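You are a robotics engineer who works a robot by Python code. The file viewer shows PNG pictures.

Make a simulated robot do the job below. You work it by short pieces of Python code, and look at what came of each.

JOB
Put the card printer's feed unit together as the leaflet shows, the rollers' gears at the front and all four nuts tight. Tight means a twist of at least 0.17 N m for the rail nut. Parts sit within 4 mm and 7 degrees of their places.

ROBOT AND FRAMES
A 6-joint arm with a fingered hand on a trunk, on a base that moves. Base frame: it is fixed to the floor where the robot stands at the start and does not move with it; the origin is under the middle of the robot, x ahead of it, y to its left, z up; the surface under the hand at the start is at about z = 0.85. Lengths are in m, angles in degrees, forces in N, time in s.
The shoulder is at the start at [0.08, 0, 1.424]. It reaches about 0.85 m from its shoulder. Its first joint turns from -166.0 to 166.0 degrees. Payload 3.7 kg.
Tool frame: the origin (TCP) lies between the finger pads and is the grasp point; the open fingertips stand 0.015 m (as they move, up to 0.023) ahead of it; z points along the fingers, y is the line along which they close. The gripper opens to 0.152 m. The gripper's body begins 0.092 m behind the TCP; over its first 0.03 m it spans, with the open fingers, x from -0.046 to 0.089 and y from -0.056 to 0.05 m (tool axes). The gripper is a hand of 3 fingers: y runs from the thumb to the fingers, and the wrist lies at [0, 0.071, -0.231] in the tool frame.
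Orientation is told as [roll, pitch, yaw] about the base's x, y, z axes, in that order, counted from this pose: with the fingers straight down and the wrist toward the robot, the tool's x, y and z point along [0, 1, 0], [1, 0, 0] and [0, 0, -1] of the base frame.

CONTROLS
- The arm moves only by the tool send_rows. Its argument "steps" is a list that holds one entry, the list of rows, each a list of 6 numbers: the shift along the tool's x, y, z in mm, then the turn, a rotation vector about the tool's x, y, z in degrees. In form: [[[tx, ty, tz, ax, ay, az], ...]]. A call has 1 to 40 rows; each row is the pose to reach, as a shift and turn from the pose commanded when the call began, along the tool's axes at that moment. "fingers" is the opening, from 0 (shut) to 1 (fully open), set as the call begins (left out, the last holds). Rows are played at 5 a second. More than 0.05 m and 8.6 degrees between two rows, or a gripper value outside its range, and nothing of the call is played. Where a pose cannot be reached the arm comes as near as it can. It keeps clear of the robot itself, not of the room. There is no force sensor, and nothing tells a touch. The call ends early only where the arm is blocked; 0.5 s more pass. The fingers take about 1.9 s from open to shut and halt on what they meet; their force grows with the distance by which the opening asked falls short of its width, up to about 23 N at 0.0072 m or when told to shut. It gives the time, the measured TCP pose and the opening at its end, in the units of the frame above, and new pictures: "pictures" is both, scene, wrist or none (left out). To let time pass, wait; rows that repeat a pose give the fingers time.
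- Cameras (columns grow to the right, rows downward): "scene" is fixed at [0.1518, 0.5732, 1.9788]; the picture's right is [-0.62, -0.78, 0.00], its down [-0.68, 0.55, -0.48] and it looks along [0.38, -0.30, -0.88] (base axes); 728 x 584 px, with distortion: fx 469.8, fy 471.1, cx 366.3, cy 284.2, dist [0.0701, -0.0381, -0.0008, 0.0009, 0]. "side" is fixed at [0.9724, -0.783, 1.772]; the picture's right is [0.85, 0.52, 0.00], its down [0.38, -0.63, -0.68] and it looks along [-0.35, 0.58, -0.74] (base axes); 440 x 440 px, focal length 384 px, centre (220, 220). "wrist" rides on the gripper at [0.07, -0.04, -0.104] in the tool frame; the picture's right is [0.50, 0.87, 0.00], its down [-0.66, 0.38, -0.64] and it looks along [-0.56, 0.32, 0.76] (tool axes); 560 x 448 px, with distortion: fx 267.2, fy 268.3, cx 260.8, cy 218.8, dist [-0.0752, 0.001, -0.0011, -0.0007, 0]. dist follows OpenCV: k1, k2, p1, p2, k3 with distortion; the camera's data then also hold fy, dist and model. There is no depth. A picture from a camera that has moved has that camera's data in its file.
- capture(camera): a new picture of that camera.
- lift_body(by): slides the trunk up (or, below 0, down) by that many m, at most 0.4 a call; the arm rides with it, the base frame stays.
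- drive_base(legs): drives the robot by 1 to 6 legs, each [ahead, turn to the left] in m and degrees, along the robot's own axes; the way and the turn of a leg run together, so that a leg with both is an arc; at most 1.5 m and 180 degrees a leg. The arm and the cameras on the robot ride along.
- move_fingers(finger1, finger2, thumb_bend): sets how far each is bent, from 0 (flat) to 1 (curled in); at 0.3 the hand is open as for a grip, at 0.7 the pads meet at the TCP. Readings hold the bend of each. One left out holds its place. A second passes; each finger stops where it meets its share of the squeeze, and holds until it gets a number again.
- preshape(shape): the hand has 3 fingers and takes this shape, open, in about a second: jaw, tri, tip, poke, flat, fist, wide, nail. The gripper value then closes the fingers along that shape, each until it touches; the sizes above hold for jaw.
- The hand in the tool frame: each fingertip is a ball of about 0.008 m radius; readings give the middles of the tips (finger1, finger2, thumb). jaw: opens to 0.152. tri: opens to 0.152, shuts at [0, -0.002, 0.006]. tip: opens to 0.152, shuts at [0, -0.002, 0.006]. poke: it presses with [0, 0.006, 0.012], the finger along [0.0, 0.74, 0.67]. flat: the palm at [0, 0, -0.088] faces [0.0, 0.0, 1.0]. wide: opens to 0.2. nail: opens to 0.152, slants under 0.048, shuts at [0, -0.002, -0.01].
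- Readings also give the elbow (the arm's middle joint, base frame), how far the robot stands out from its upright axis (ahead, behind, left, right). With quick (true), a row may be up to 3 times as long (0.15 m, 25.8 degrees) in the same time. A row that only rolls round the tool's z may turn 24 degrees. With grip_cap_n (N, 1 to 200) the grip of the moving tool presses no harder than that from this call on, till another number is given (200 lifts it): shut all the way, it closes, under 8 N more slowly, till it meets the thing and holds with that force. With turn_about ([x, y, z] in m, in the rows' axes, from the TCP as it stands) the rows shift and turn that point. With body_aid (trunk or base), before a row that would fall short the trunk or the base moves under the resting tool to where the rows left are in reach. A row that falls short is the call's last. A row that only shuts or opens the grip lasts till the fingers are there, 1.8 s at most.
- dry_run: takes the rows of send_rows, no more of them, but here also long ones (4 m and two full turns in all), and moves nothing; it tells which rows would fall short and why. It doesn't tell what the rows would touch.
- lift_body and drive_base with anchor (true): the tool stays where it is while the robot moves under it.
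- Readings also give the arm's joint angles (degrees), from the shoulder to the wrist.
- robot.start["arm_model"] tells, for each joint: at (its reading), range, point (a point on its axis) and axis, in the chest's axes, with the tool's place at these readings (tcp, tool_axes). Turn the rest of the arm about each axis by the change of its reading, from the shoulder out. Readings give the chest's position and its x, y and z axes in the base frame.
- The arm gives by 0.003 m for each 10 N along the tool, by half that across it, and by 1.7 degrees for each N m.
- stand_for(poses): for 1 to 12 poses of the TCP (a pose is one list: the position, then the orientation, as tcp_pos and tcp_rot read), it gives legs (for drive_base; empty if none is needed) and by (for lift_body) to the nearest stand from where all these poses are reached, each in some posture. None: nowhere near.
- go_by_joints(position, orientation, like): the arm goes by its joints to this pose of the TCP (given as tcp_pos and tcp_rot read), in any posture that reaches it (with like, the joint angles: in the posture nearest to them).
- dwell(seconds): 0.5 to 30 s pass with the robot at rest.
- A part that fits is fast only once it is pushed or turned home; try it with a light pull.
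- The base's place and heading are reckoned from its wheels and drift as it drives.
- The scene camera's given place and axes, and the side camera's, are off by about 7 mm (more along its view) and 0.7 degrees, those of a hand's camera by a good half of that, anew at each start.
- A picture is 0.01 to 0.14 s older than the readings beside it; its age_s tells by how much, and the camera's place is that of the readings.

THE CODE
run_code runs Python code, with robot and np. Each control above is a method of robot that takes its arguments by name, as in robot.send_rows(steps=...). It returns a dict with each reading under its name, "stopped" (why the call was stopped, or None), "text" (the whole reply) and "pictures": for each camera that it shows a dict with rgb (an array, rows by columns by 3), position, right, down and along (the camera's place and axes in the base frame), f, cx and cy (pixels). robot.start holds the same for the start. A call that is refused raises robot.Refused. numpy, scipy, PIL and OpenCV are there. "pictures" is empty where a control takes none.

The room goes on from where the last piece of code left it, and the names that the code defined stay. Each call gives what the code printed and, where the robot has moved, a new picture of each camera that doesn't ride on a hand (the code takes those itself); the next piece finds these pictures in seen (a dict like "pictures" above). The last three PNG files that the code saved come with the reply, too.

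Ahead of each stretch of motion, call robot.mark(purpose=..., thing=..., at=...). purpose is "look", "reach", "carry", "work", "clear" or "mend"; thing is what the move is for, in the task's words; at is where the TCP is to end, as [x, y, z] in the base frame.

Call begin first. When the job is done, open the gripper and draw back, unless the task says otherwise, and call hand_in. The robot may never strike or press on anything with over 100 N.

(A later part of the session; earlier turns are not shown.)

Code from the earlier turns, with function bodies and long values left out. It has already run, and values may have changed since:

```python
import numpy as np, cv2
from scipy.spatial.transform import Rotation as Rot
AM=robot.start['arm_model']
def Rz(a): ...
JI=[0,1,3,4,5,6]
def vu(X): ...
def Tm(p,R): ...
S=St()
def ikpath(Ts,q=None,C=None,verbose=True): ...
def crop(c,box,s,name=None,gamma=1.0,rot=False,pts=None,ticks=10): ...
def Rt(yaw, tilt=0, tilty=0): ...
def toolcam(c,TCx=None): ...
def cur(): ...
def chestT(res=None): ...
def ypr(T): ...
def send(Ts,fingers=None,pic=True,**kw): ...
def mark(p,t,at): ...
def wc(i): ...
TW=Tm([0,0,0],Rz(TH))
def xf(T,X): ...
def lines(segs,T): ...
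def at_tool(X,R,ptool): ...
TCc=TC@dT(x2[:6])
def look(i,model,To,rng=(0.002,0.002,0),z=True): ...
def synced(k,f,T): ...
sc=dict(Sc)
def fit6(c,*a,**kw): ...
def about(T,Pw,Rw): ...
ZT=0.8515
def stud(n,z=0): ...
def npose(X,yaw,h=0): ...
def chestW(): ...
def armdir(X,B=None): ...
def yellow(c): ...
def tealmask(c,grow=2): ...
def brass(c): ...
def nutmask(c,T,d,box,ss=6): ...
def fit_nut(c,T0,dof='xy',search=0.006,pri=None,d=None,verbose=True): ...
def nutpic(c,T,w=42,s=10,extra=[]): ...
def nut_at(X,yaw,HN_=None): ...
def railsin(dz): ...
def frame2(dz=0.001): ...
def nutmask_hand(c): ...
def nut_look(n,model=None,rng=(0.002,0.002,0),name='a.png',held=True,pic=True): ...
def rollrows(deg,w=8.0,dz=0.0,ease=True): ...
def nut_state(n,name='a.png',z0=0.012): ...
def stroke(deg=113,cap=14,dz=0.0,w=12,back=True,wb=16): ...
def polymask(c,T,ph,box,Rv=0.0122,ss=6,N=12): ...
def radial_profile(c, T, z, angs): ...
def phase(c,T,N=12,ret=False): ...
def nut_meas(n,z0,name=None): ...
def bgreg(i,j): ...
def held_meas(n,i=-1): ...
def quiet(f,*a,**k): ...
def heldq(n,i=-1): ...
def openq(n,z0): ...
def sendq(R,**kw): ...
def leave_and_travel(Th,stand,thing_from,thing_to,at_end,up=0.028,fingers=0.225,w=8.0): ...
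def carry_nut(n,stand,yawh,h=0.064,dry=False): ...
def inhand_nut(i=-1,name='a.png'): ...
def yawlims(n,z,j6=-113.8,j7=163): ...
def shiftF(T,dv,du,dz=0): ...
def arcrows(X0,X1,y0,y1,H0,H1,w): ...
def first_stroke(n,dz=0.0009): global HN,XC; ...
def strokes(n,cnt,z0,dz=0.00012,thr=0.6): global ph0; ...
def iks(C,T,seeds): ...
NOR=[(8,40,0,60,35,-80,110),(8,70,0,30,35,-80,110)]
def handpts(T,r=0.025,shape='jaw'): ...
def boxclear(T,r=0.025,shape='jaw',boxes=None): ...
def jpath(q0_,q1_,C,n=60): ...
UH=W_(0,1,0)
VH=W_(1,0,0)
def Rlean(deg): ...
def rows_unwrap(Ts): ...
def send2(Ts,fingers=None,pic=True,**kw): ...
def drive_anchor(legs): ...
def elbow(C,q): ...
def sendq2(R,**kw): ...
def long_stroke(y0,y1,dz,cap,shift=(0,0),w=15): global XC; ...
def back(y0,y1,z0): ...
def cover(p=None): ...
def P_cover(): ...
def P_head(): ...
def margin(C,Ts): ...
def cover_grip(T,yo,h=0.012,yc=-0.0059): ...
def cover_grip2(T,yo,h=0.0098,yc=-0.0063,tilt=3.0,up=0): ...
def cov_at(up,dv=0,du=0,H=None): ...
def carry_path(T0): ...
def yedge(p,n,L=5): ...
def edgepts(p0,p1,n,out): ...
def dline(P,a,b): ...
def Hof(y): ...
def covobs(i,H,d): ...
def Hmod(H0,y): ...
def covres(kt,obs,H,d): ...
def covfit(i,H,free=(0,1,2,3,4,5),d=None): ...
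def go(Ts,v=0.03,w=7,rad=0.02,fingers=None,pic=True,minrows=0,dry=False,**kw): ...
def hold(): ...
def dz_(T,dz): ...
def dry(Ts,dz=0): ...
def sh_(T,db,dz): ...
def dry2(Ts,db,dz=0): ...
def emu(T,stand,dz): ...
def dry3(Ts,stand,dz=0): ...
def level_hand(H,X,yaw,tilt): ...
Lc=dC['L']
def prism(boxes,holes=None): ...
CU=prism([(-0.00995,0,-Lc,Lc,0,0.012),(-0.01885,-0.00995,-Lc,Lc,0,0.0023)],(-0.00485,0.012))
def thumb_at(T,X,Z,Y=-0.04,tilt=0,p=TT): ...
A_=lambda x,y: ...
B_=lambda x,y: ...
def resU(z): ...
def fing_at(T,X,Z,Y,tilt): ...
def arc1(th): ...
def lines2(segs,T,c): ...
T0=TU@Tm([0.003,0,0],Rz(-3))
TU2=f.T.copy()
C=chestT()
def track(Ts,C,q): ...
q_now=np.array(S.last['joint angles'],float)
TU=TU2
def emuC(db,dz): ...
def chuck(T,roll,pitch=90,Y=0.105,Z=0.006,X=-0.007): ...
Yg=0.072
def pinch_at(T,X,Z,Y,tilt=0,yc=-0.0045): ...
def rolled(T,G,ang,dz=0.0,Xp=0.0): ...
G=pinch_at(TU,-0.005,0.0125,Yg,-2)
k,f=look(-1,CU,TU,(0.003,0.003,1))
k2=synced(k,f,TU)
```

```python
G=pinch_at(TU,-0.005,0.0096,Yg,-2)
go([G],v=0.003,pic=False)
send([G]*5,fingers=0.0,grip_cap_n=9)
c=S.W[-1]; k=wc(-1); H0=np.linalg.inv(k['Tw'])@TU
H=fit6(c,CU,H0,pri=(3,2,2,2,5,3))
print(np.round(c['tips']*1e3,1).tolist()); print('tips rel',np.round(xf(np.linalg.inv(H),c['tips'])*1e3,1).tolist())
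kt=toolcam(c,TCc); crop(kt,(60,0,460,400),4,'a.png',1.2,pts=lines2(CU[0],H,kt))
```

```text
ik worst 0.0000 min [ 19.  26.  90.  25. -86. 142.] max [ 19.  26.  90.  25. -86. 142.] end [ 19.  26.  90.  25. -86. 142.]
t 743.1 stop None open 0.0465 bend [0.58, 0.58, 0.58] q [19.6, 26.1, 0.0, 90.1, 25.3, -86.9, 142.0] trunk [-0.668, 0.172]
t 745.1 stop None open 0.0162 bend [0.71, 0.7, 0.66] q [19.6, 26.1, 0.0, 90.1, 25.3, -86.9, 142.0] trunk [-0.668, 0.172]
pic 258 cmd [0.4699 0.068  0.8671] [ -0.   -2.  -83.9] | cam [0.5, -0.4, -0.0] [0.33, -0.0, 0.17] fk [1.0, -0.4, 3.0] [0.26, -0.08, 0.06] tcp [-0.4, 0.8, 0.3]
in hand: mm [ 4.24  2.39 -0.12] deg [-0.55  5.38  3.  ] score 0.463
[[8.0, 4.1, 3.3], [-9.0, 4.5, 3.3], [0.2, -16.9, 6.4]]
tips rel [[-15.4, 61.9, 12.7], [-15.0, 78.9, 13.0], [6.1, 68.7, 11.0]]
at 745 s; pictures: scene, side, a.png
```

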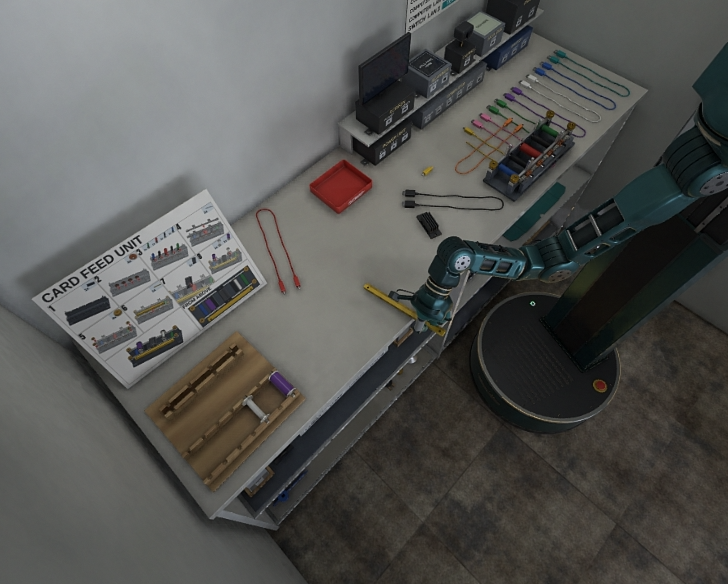

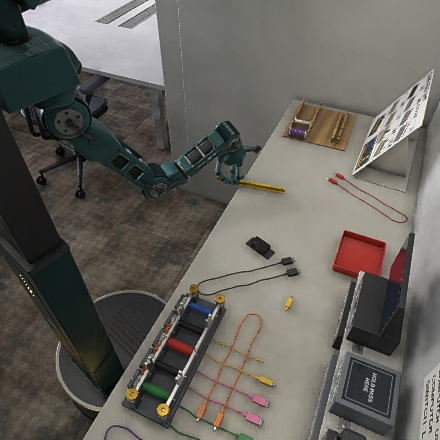

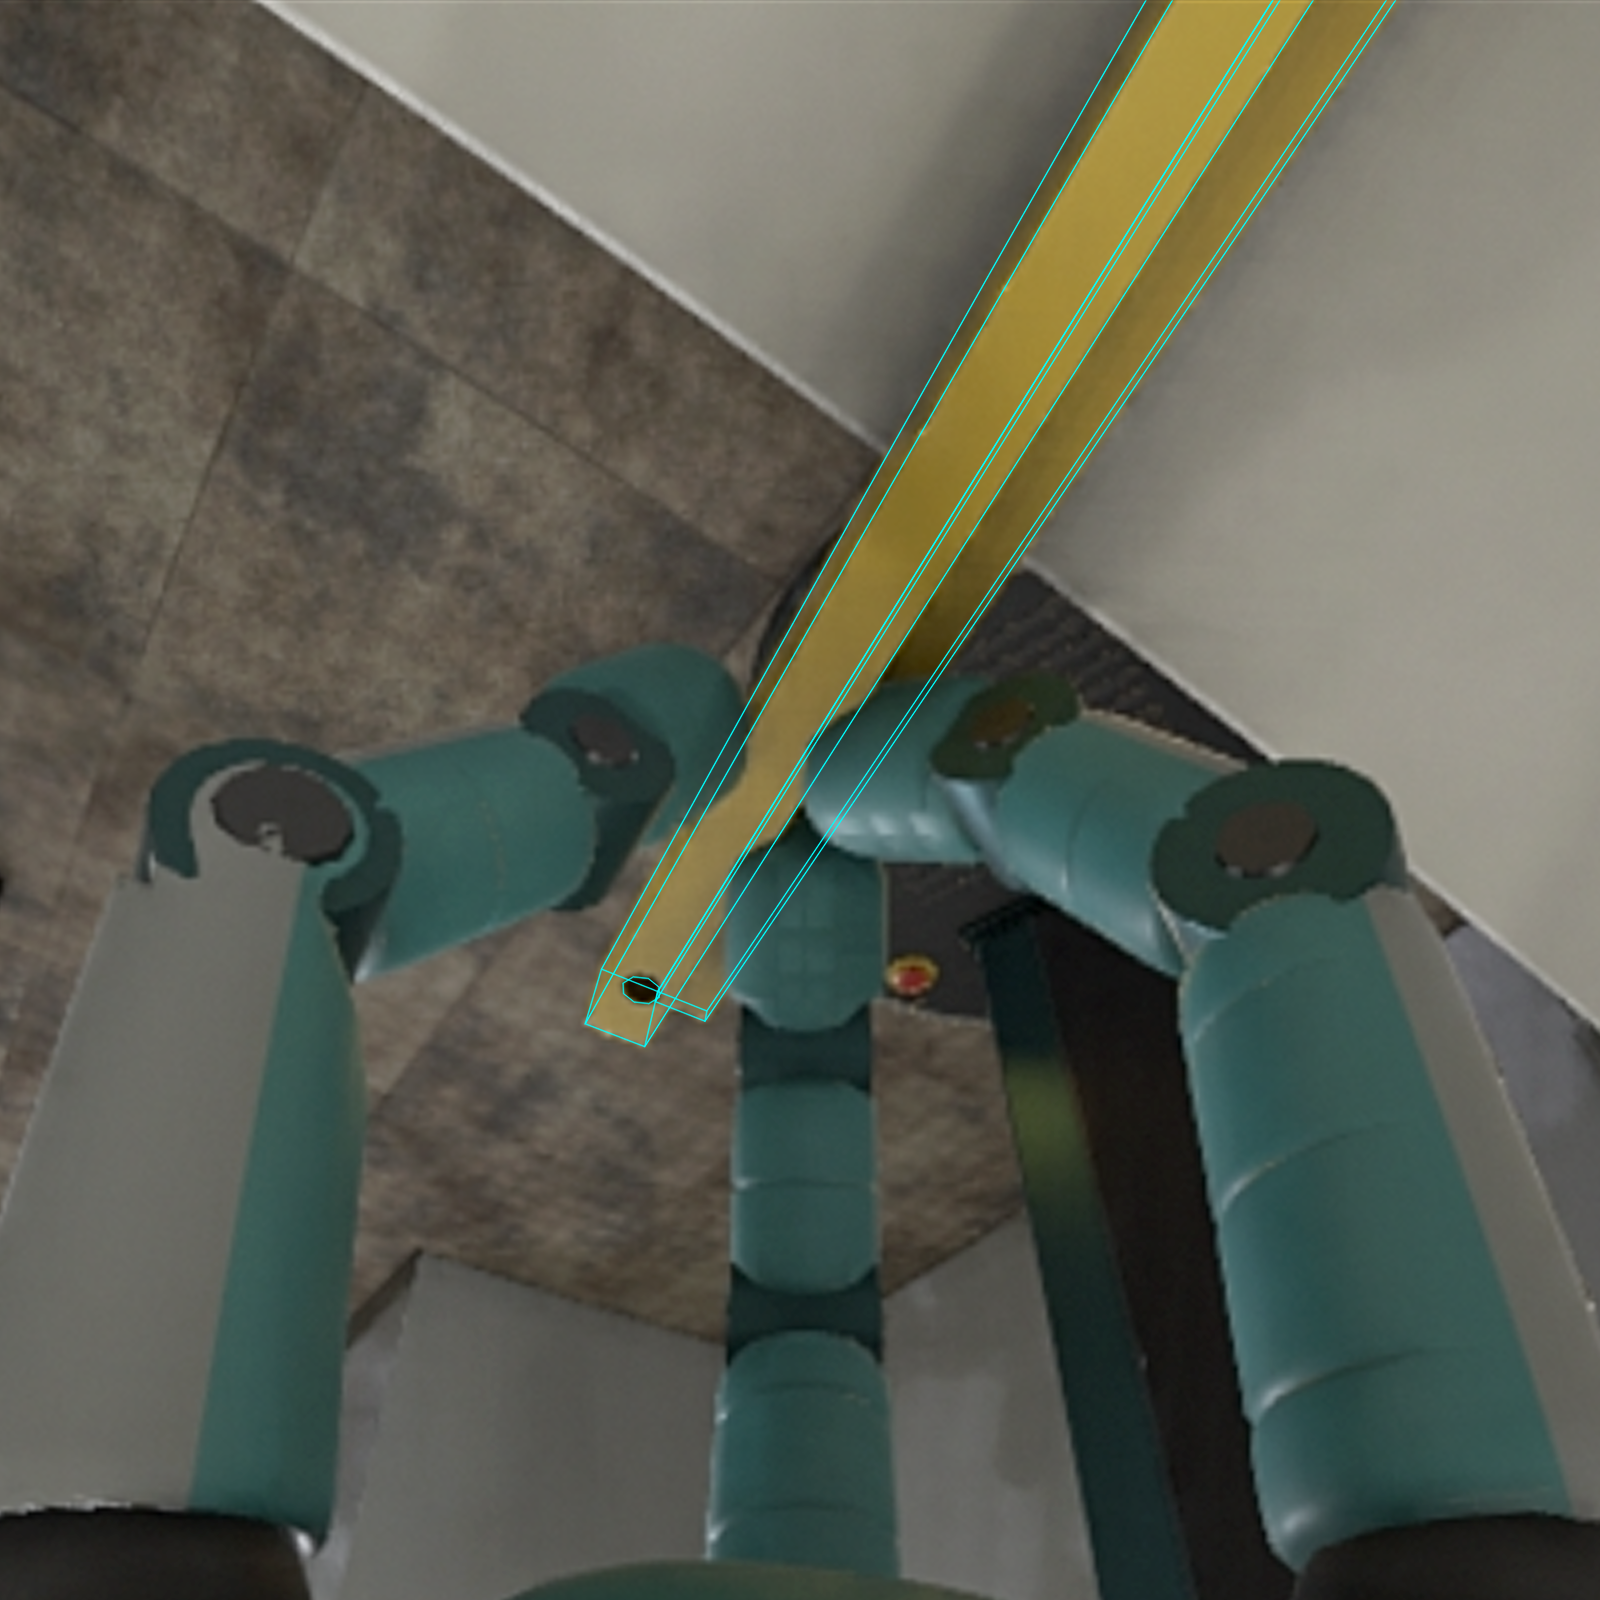

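```python
S.H=H.copy(); T=cur(); T[:3,3]+=-0.125*UH+0.010*VH; T[2,3]+=0.0008
mark('mend','gear cover',T[:3,3])
go([T],v=0.014)
c=S.W[-1]; H=fit6(c,CU,S.H,pri=(3,2,2,2,5,3))
print(np.round(c['tips']*1e3,1).tolist()); print('tips rel',np.round(xf(np.linalg.inv(H),c['tips'])*1e3,1).tolist())
Tc=wc(-1)['Tw']@H; print(vu(Tc[:3,3]),np.round(np.degrees(Rot.from_matrix(TU[:3,:3].T@Tc[:3,:3]).as_rotvec()),1))
kt=toolcam(c,TCc); crop(kt,(60,0,460,400),4,'a.png',1.2,pts=lines2(CU[0],H,kt))
```

```text
ik worst 0.0000 min [ 20.  13.  91.  25. -99. 135.] max [ 33.  25. 111.  32. -87. 142.] end [ 33.  13. 111.  32. -99. 135.]
t 747.6 stop None open 0.0155 bend [0.71, 0.7, 0.66] q [33.7, 13.2, 0.0, 110.9, 32.1, -99.5, 135.1] trunk [-0.668, 0.172]
pic 259 cmd [ 0.4799 -0.057   0.8679] [ -0.   -2.  -83.9] | cam [-0.1, -1.2, -0.0] [0.32, -0.17, -0.08] fk [0.7, -1.4, 2.8] [0.29, -0.24, 0.01] tcp [-2.0, 0.3, 0.6]
in hand: mm [-0.66  0.71  0.01] deg [-0.56  0.5  -0.3 ] score 0.463
[[8.4, 4.4, 3.1], [-9.0, 4.5, 3.3], [0.2, -16.9, 6.4]]
tips rel [[-15.5, 60.6, 13.3], [-14.8, 78.0, 13.6], [6.3, 67.9, 11.7]]
[ 0.5476 -0.0374  0.8521] [-1.2  5.7  2.6]
at 748 s; pictures: scene, side, a.png
```

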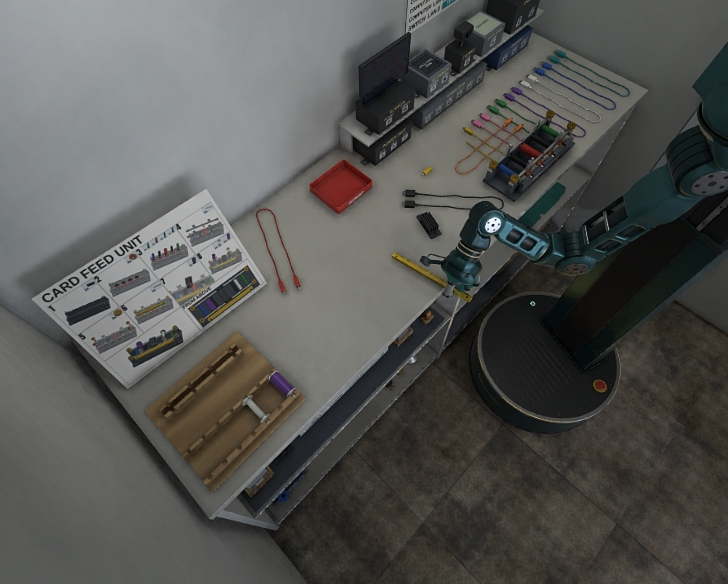

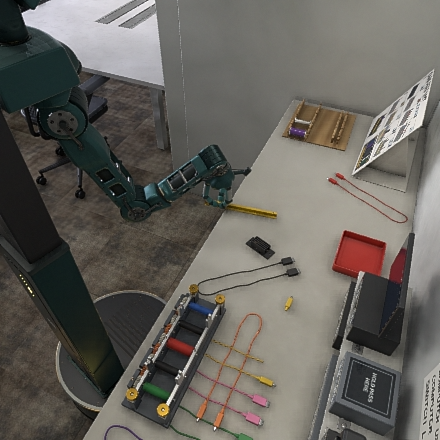

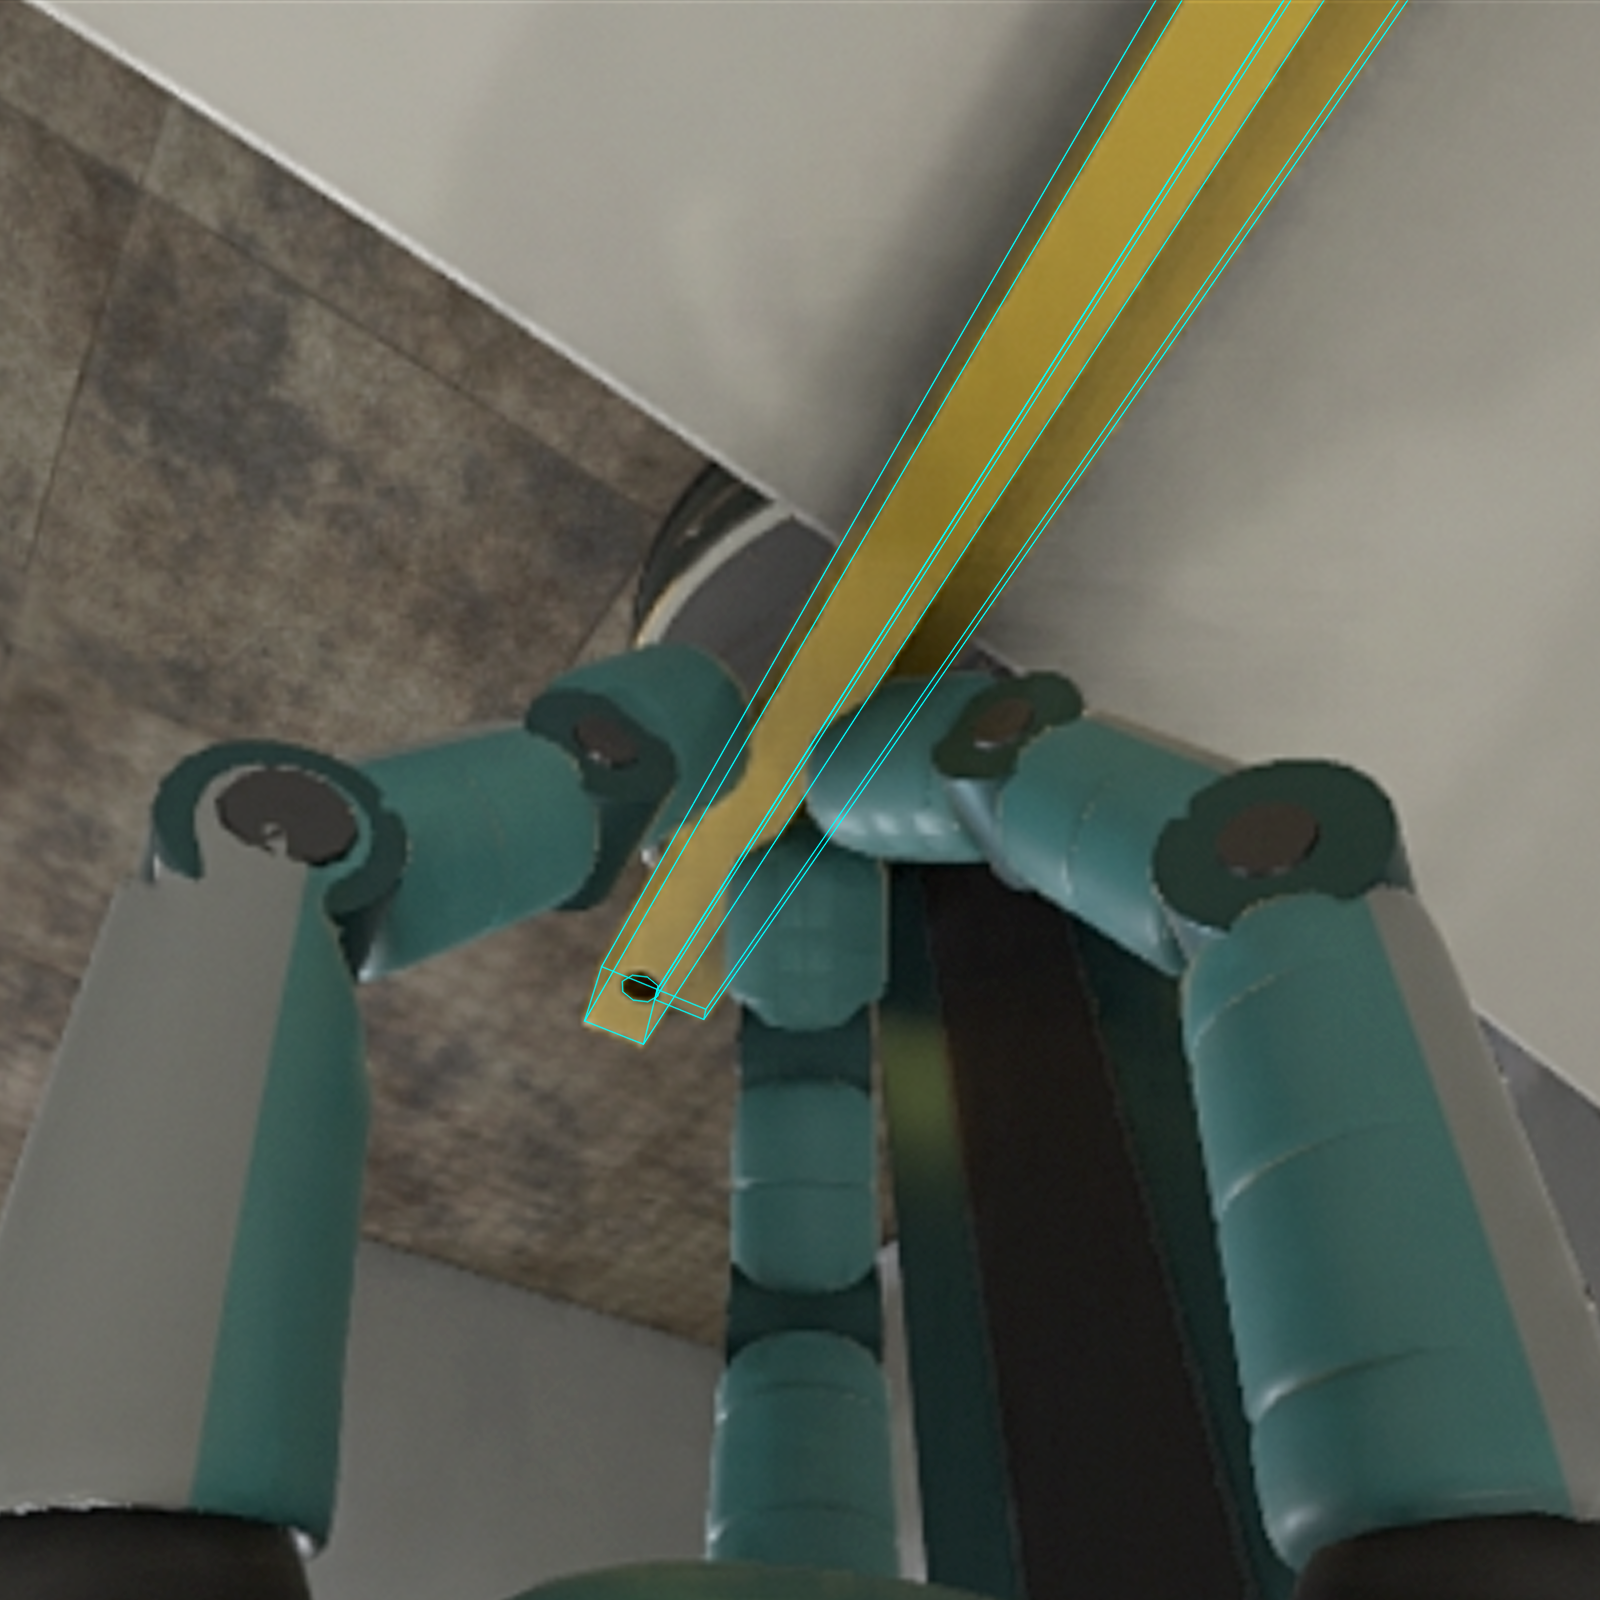

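```python
Tc=cur()@H
Yd=Tc[:3,1].copy(); Yd[2]=0; Yd/=np.linalg.norm(Yd); Xd=np.cross(Yd,[0,0,1]); p=Tc[:3,3].copy(); p[2]=ZT
TU=Tm(p,np.c_[Xd,Yd,[0,0,1]]); G=cur()
path=[rolled(TU,G,a,0.001*a/56) for a in np.arange(7,57,7)]
mark('mend','gear cover',path[-1][:3,3])
go(path,v=0.01,w=6,rad=0.001)
c=S.W[-1]; H=fit6(c,CU,H,pri=(3,2,2,2,8,3))
print('tips rel',np.round(xf(np.linalg.inv(H),c['tips'])*1e3,1).tolist())
Tc=wc(-1)['Tw']@H; rv=np.degrees(Rot.from_matrix(TU[:3,:3].T@Tc[:3,:3]).as_rotvec()); print(vu(Tc[:3,3]),np.round(rv,1))
kt=toolcam(c,TCc); crop(kt,(60,0,460,400),4,'a.png',1.2,pts=lines2(CU[0],H,kt))
```

```text
ik worst 0.0000 min [  10.   14.   53.  -12. -110.  136.] max [  32.   40.  110.   29. -101.  144.] end [  10.   40.   53.  -12. -107.  144.]
t 750.3 stop None open 0.015 bend [0.7, 0.7, 0.66] q [9.8, 40.4, 0.0, 53.2, -12.0, -106.9, 143.5] trunk [-0.668, 0.172]
pic 260 cmd [ 0.4772 -0.0396  0.8692] [  4.16 -57.9  -86.25] | cam [-0.5, -0.3, -0.6] [0.31, -0.13, -0.23] fk [0.8, -0.9, 1.7] [0.38, -0.17, -0.05] tcp [0.5, -1.1, -0.7]
in hand: mm [-0.15  0.67 -1.44] deg [ 0.82 -1.39 -0.17] score 0.56
tips rel [[-15.5, 61.0, 13.6], [-14.6, 77.5, 14.3], [6.6, 67.5, 11.3]]
[ 0.5467 -0.0391  0.8519] [-0.2 60.4 -0. ]
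at 750 s; pictures: scene, side, a.png
```

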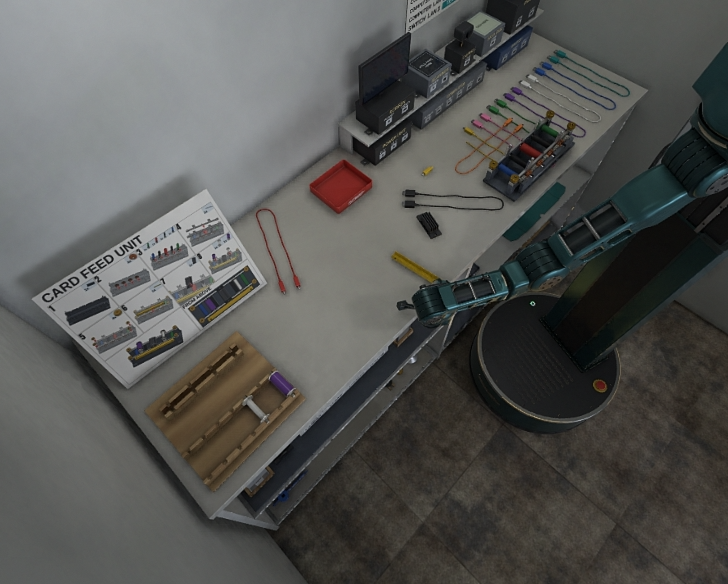

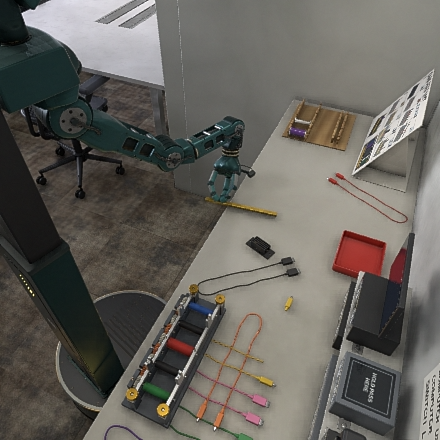

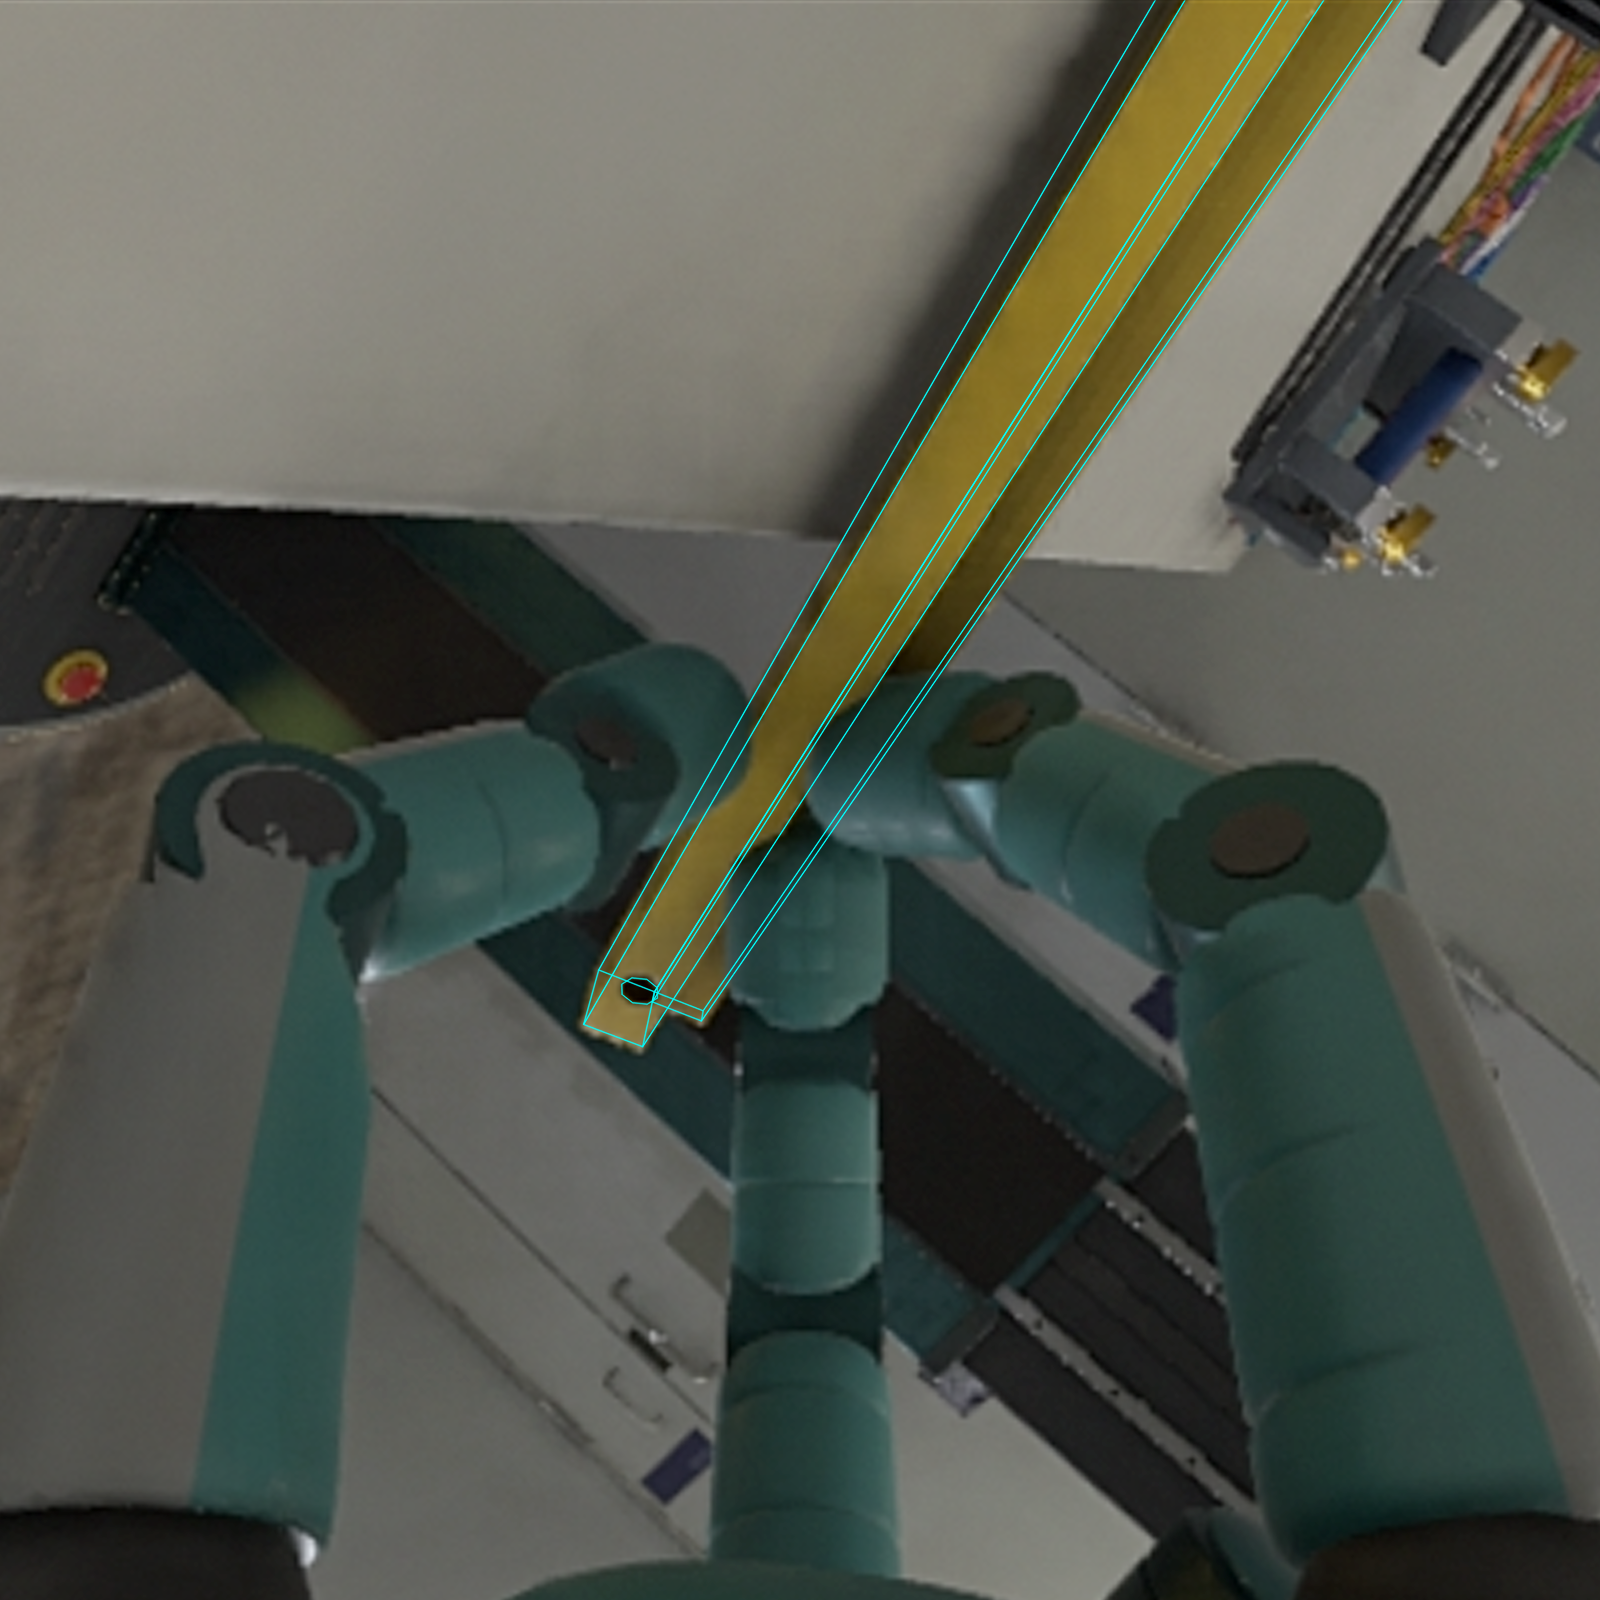

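```python
send([cur()]*3,fingers=0.36)
CFd=prism([(0,0.0124,-Lc,Lc,0,0.00995),(0,0.0022,-Lc,Lc,0.00995,0.01885)])
k,f=look(-1,CFd,TU,(0.004,0.003,1.5),z=False); print(vu(f.T[:3,3]),ypr(f.T))
print('tips rel',np.round(xf(np.linalg.inv(f.T)@k['Tw'],k['tips'])*1e3,1).tolist())
crop(k,(60,0,460,400),4,'a.png',1.2,pts=lines2(CFd[0],f.T,k))
```

```text
t 752.0 stop None open 0.054 bend [0.56, 0.56, 0.56] q [9.8, 40.3, 0.0, 53.5, -12.0, -106.9, 143.5] trunk [-0.668, 0.172]
pic 261 cmd [ 0.4772 -0.0396  0.8692] [  4.16 -57.9  -86.25] | cam [-0.7, -0.2, -0.4] [0.47, -0.17, -0.13] fk [1.1, -0.9, 1.7] [0.34, -0.37, -0.05] tcp [0.4, -1.2, -0.8]
fit 0.49 median 0.366 dv,du mm [ 2.1 -1.8] yaw -1.81 dz [] n [291]
[ 0.5483 -0.0365  0.8515] [ 180.      0.   -173.04]
tips rel [[-8.1, 40.9, 30.1], [-9.4, 100.5, 28.5], [19.5, 69.3, -14.9]]
at 752 s; pictures: scene, side, a.png
```

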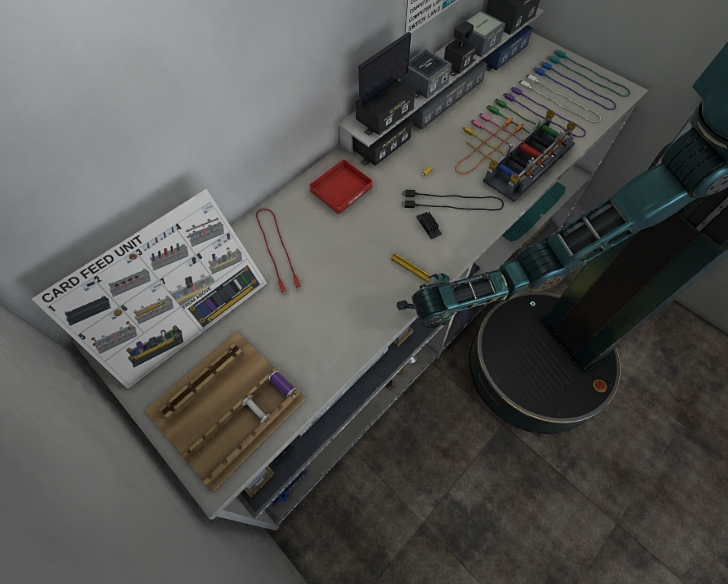

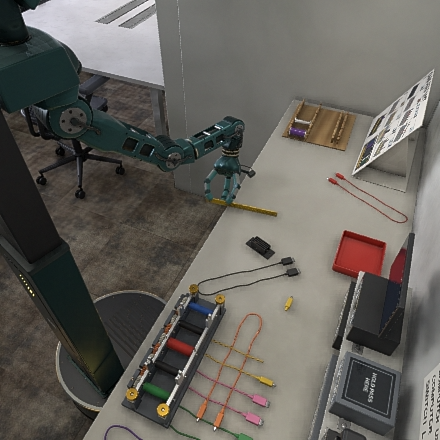

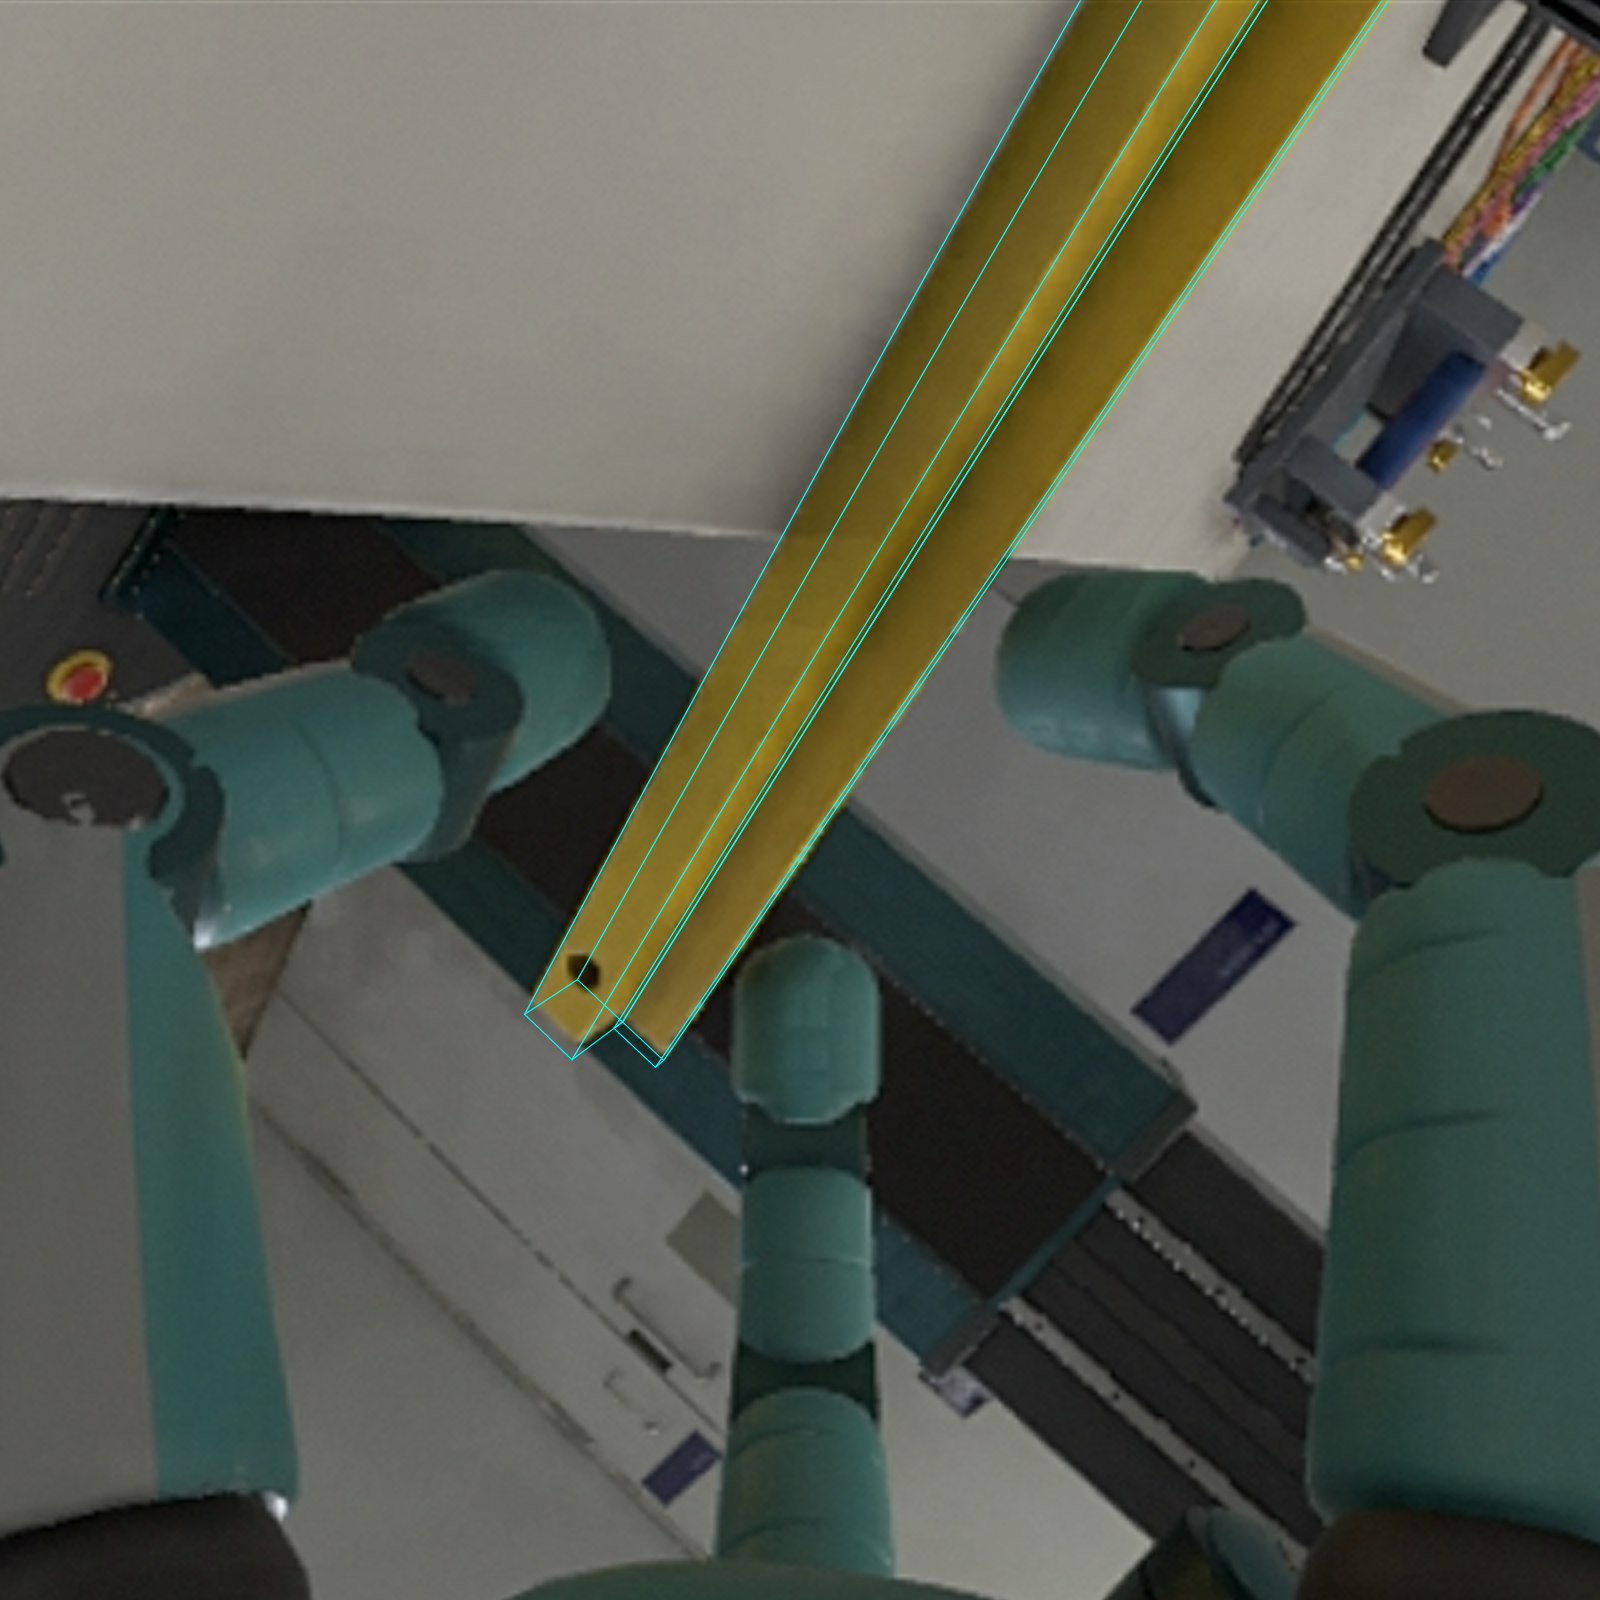

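```python
TF_=f.T.copy(); Yg=0.083; FF2=np.array([0,0.0175,0.006])
G=pinch_at(TF_,0.0062,0.0050,Yg,0,-0.005); mark('mend','gear cover',G[:3,3])
go([thumb_at(TF_,-0.015,0.025,0.075,-42,FF2),thumb_at(TF_,-0.0165,0.017,0.081,-22,FF2),G],v=0.008,w=6.5,rad=0.005)
k,f=look(-1,CFd,TF_,(0.003,0.003,1)); print(vu(f.T[:3,3]),ypr(f.T))
print('tips rel',np.round(xf(np.linalg.inv(f.T)@k['Tw'],k['tips'])*1e3,1).tolist())
crop(k,(60,0,460,400),4,'a.png',1.2,pts=lines2(CFd[0],f.T,k))
```

```text
ik worst 0.0000 min [  10.   11.   59.  -10. -111.  135.] max [ 32.  38. 111.  32. -96. 143.] end [ 32.  11. 111.  32. -96. 135.]
t 754.4 stop None open 0.054 bend [0.56, 0.56, 0.56] q [32.0, 11.4, 0.0, 111.4, 33.3, -96.5, 135.1] trunk [-0.668, 0.172]
pic 262 cmd [ 0.4658 -0.0453  0.8625] [  0.     0.   -83.04] | cam [0.6, 0.6, 0.6] [0.44, -0.31, 0.07] fk [0.8, -0.9, 2.1] [0.4, -0.47, 0.18] tcp [-0.7, -0.6, -0.4]
fit 0.482 median 0.266 dv,du mm [-1.  -2.9] yaw -0.4 dz [1.1] n [313]
[ 0.5513 -0.0375  0.8526] [ 180.      0.   -173.44]
tips rel [[-13.9, 55.4, 4.9], [-15.3, 115.1, 4.4], [37.9, 85.8, 5.3]]
at 754 s; pictures: scene, side, a.png
```

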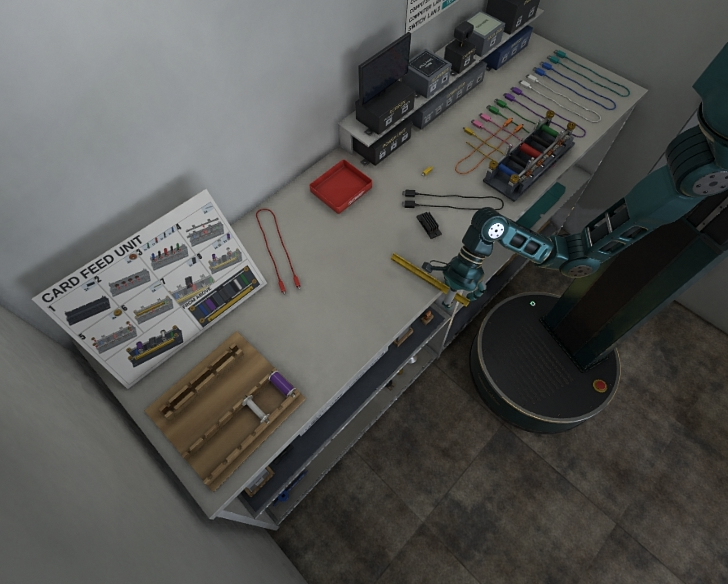

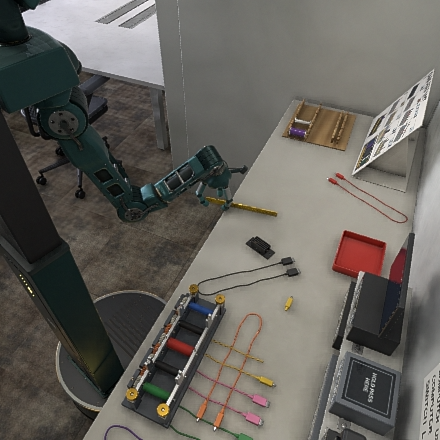

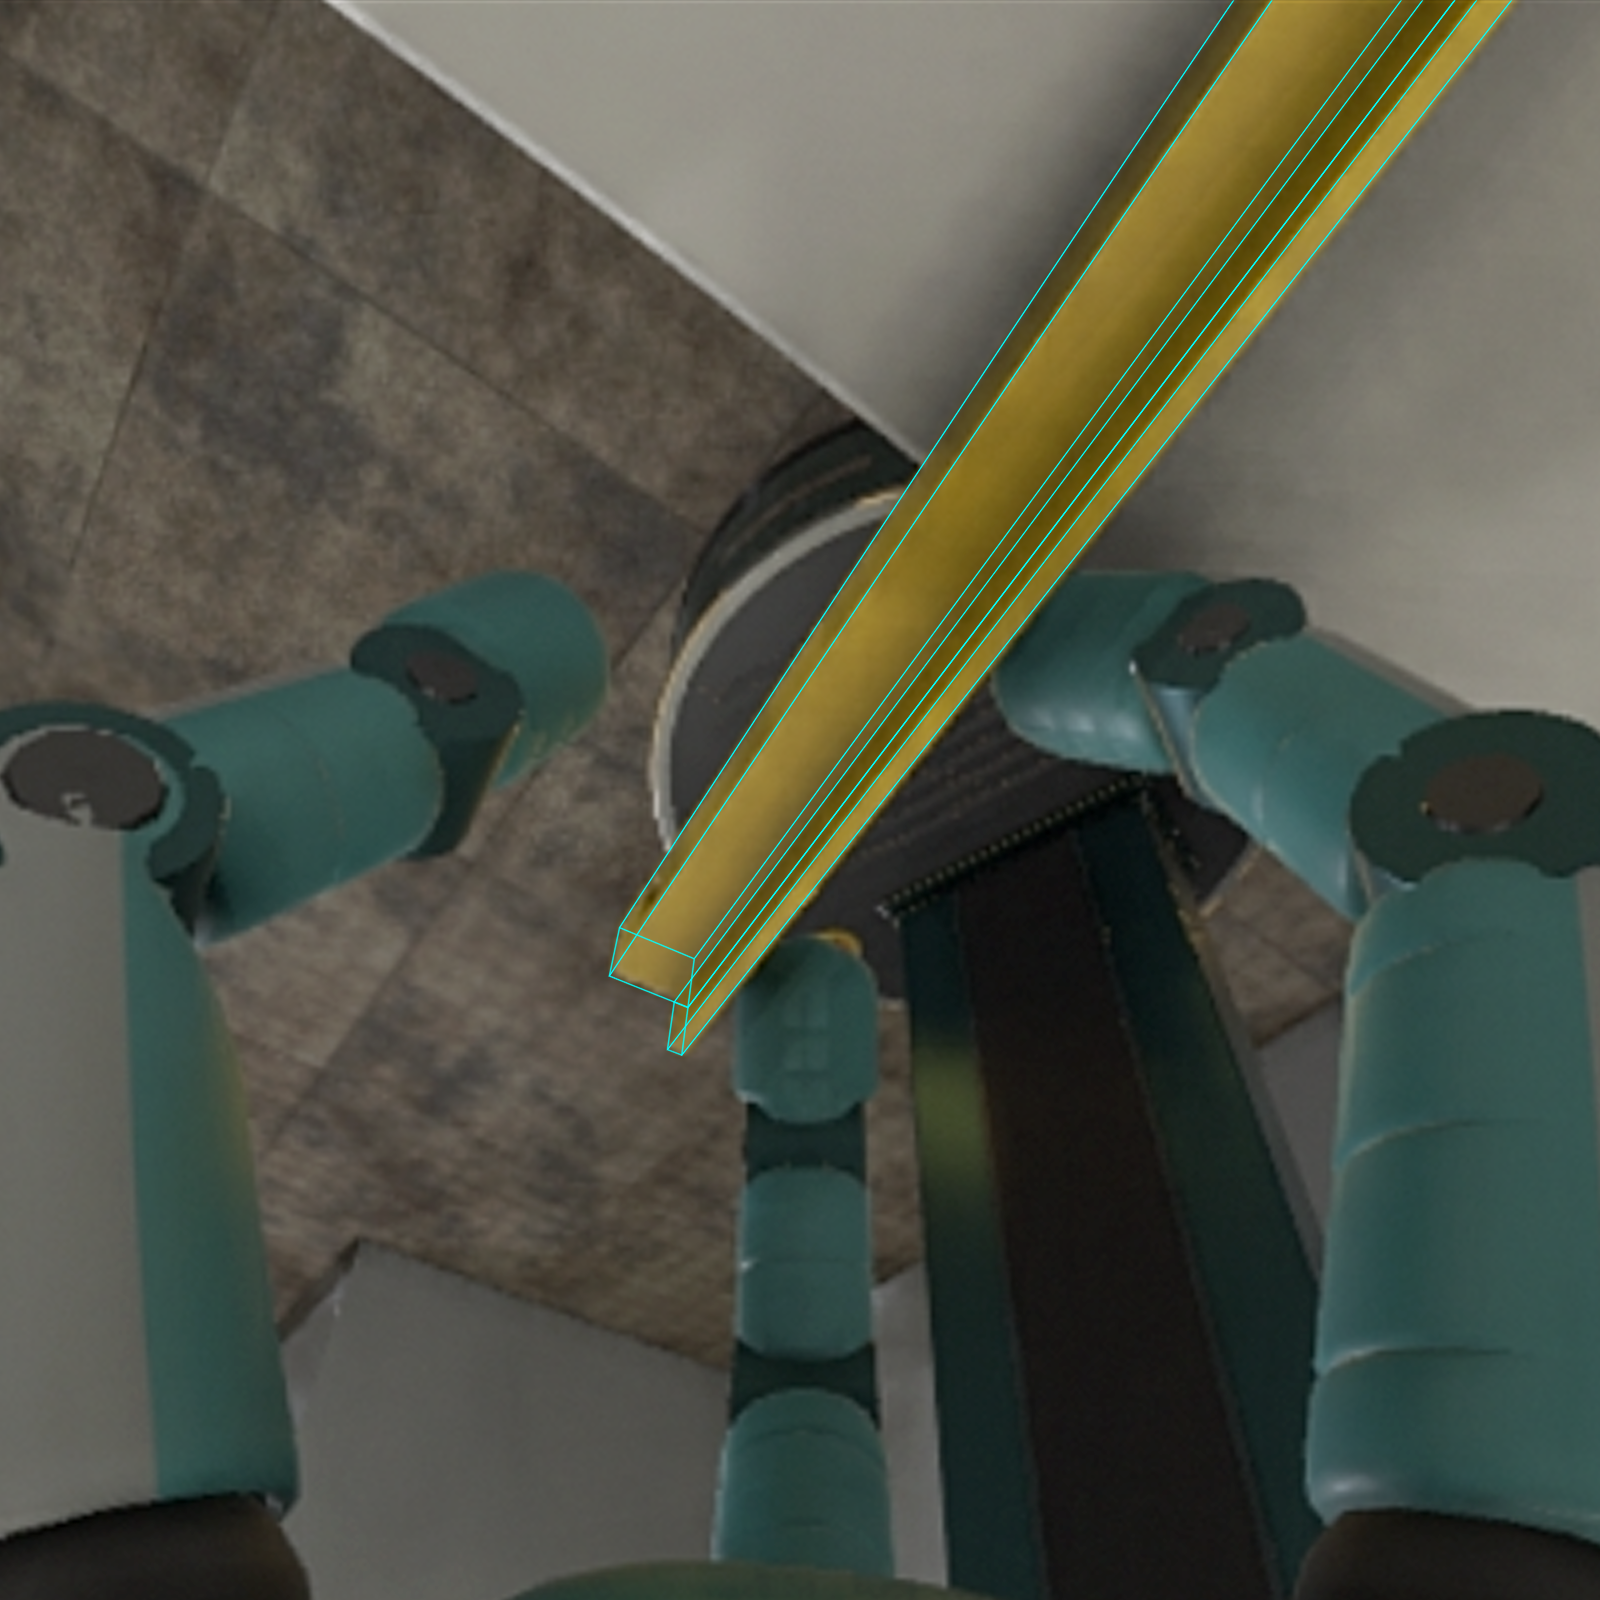

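```python
TF_=f.T.copy(); TF_[2,3]=ZT+0.0005
send([cur()]*3,fingers=0.0,grip_cap_n=7.5)
c=S.W[-1]; k=wc(-1); H0=np.linalg.inv(k['Tw'])@TF_
H=fit6(c,CFd,H0,pri=(3,2,2,2,5,3))
print(np.round(c['tips']*1e3,1).tolist()); print('tips rel',np.round(xf(np.linalg.inv(H),c['tips'])*1e3,1).tolist())
kt=toolcam(c,TCc); crop(kt,(60,0,460,400),4,'a.png',1.2,pts=lines2(CFd[0],H,kt))
```

```text
t 756.7 stop None open 0.0175 bend [0.68, 0.68, 0.64] q [31.9, 11.5, 0.0, 111.3, 33.1, -96.6, 135.2] trunk [-0.668, 0.172]
pic 263 cmd [ 0.4658 -0.0453  0.8625] [  0.     0.   -83.04] | cam [-0.3, 0.0, -0.6] [0.56, -0.12, 0.14] fk [0.8, -1.0, 2.0] [0.34, -0.27, 0.14] tcp [-0.5, -1.0, -0.5]
in hand: mm [3.29 0.61 0.91] deg [ 0.2   1.59 -0.08] score 0.478
[[11.0, 5.9, 5.6], [-11.0, 6.1, 4.5], [-0.1, -20.3, 6.4]]
tips rel [[-7.2, 73.9, 3.9], [-7.7, 95.8, 5.0], [18.9, 85.2, 4.0]]
at 757 s; pictures: scene, side, a.png
```

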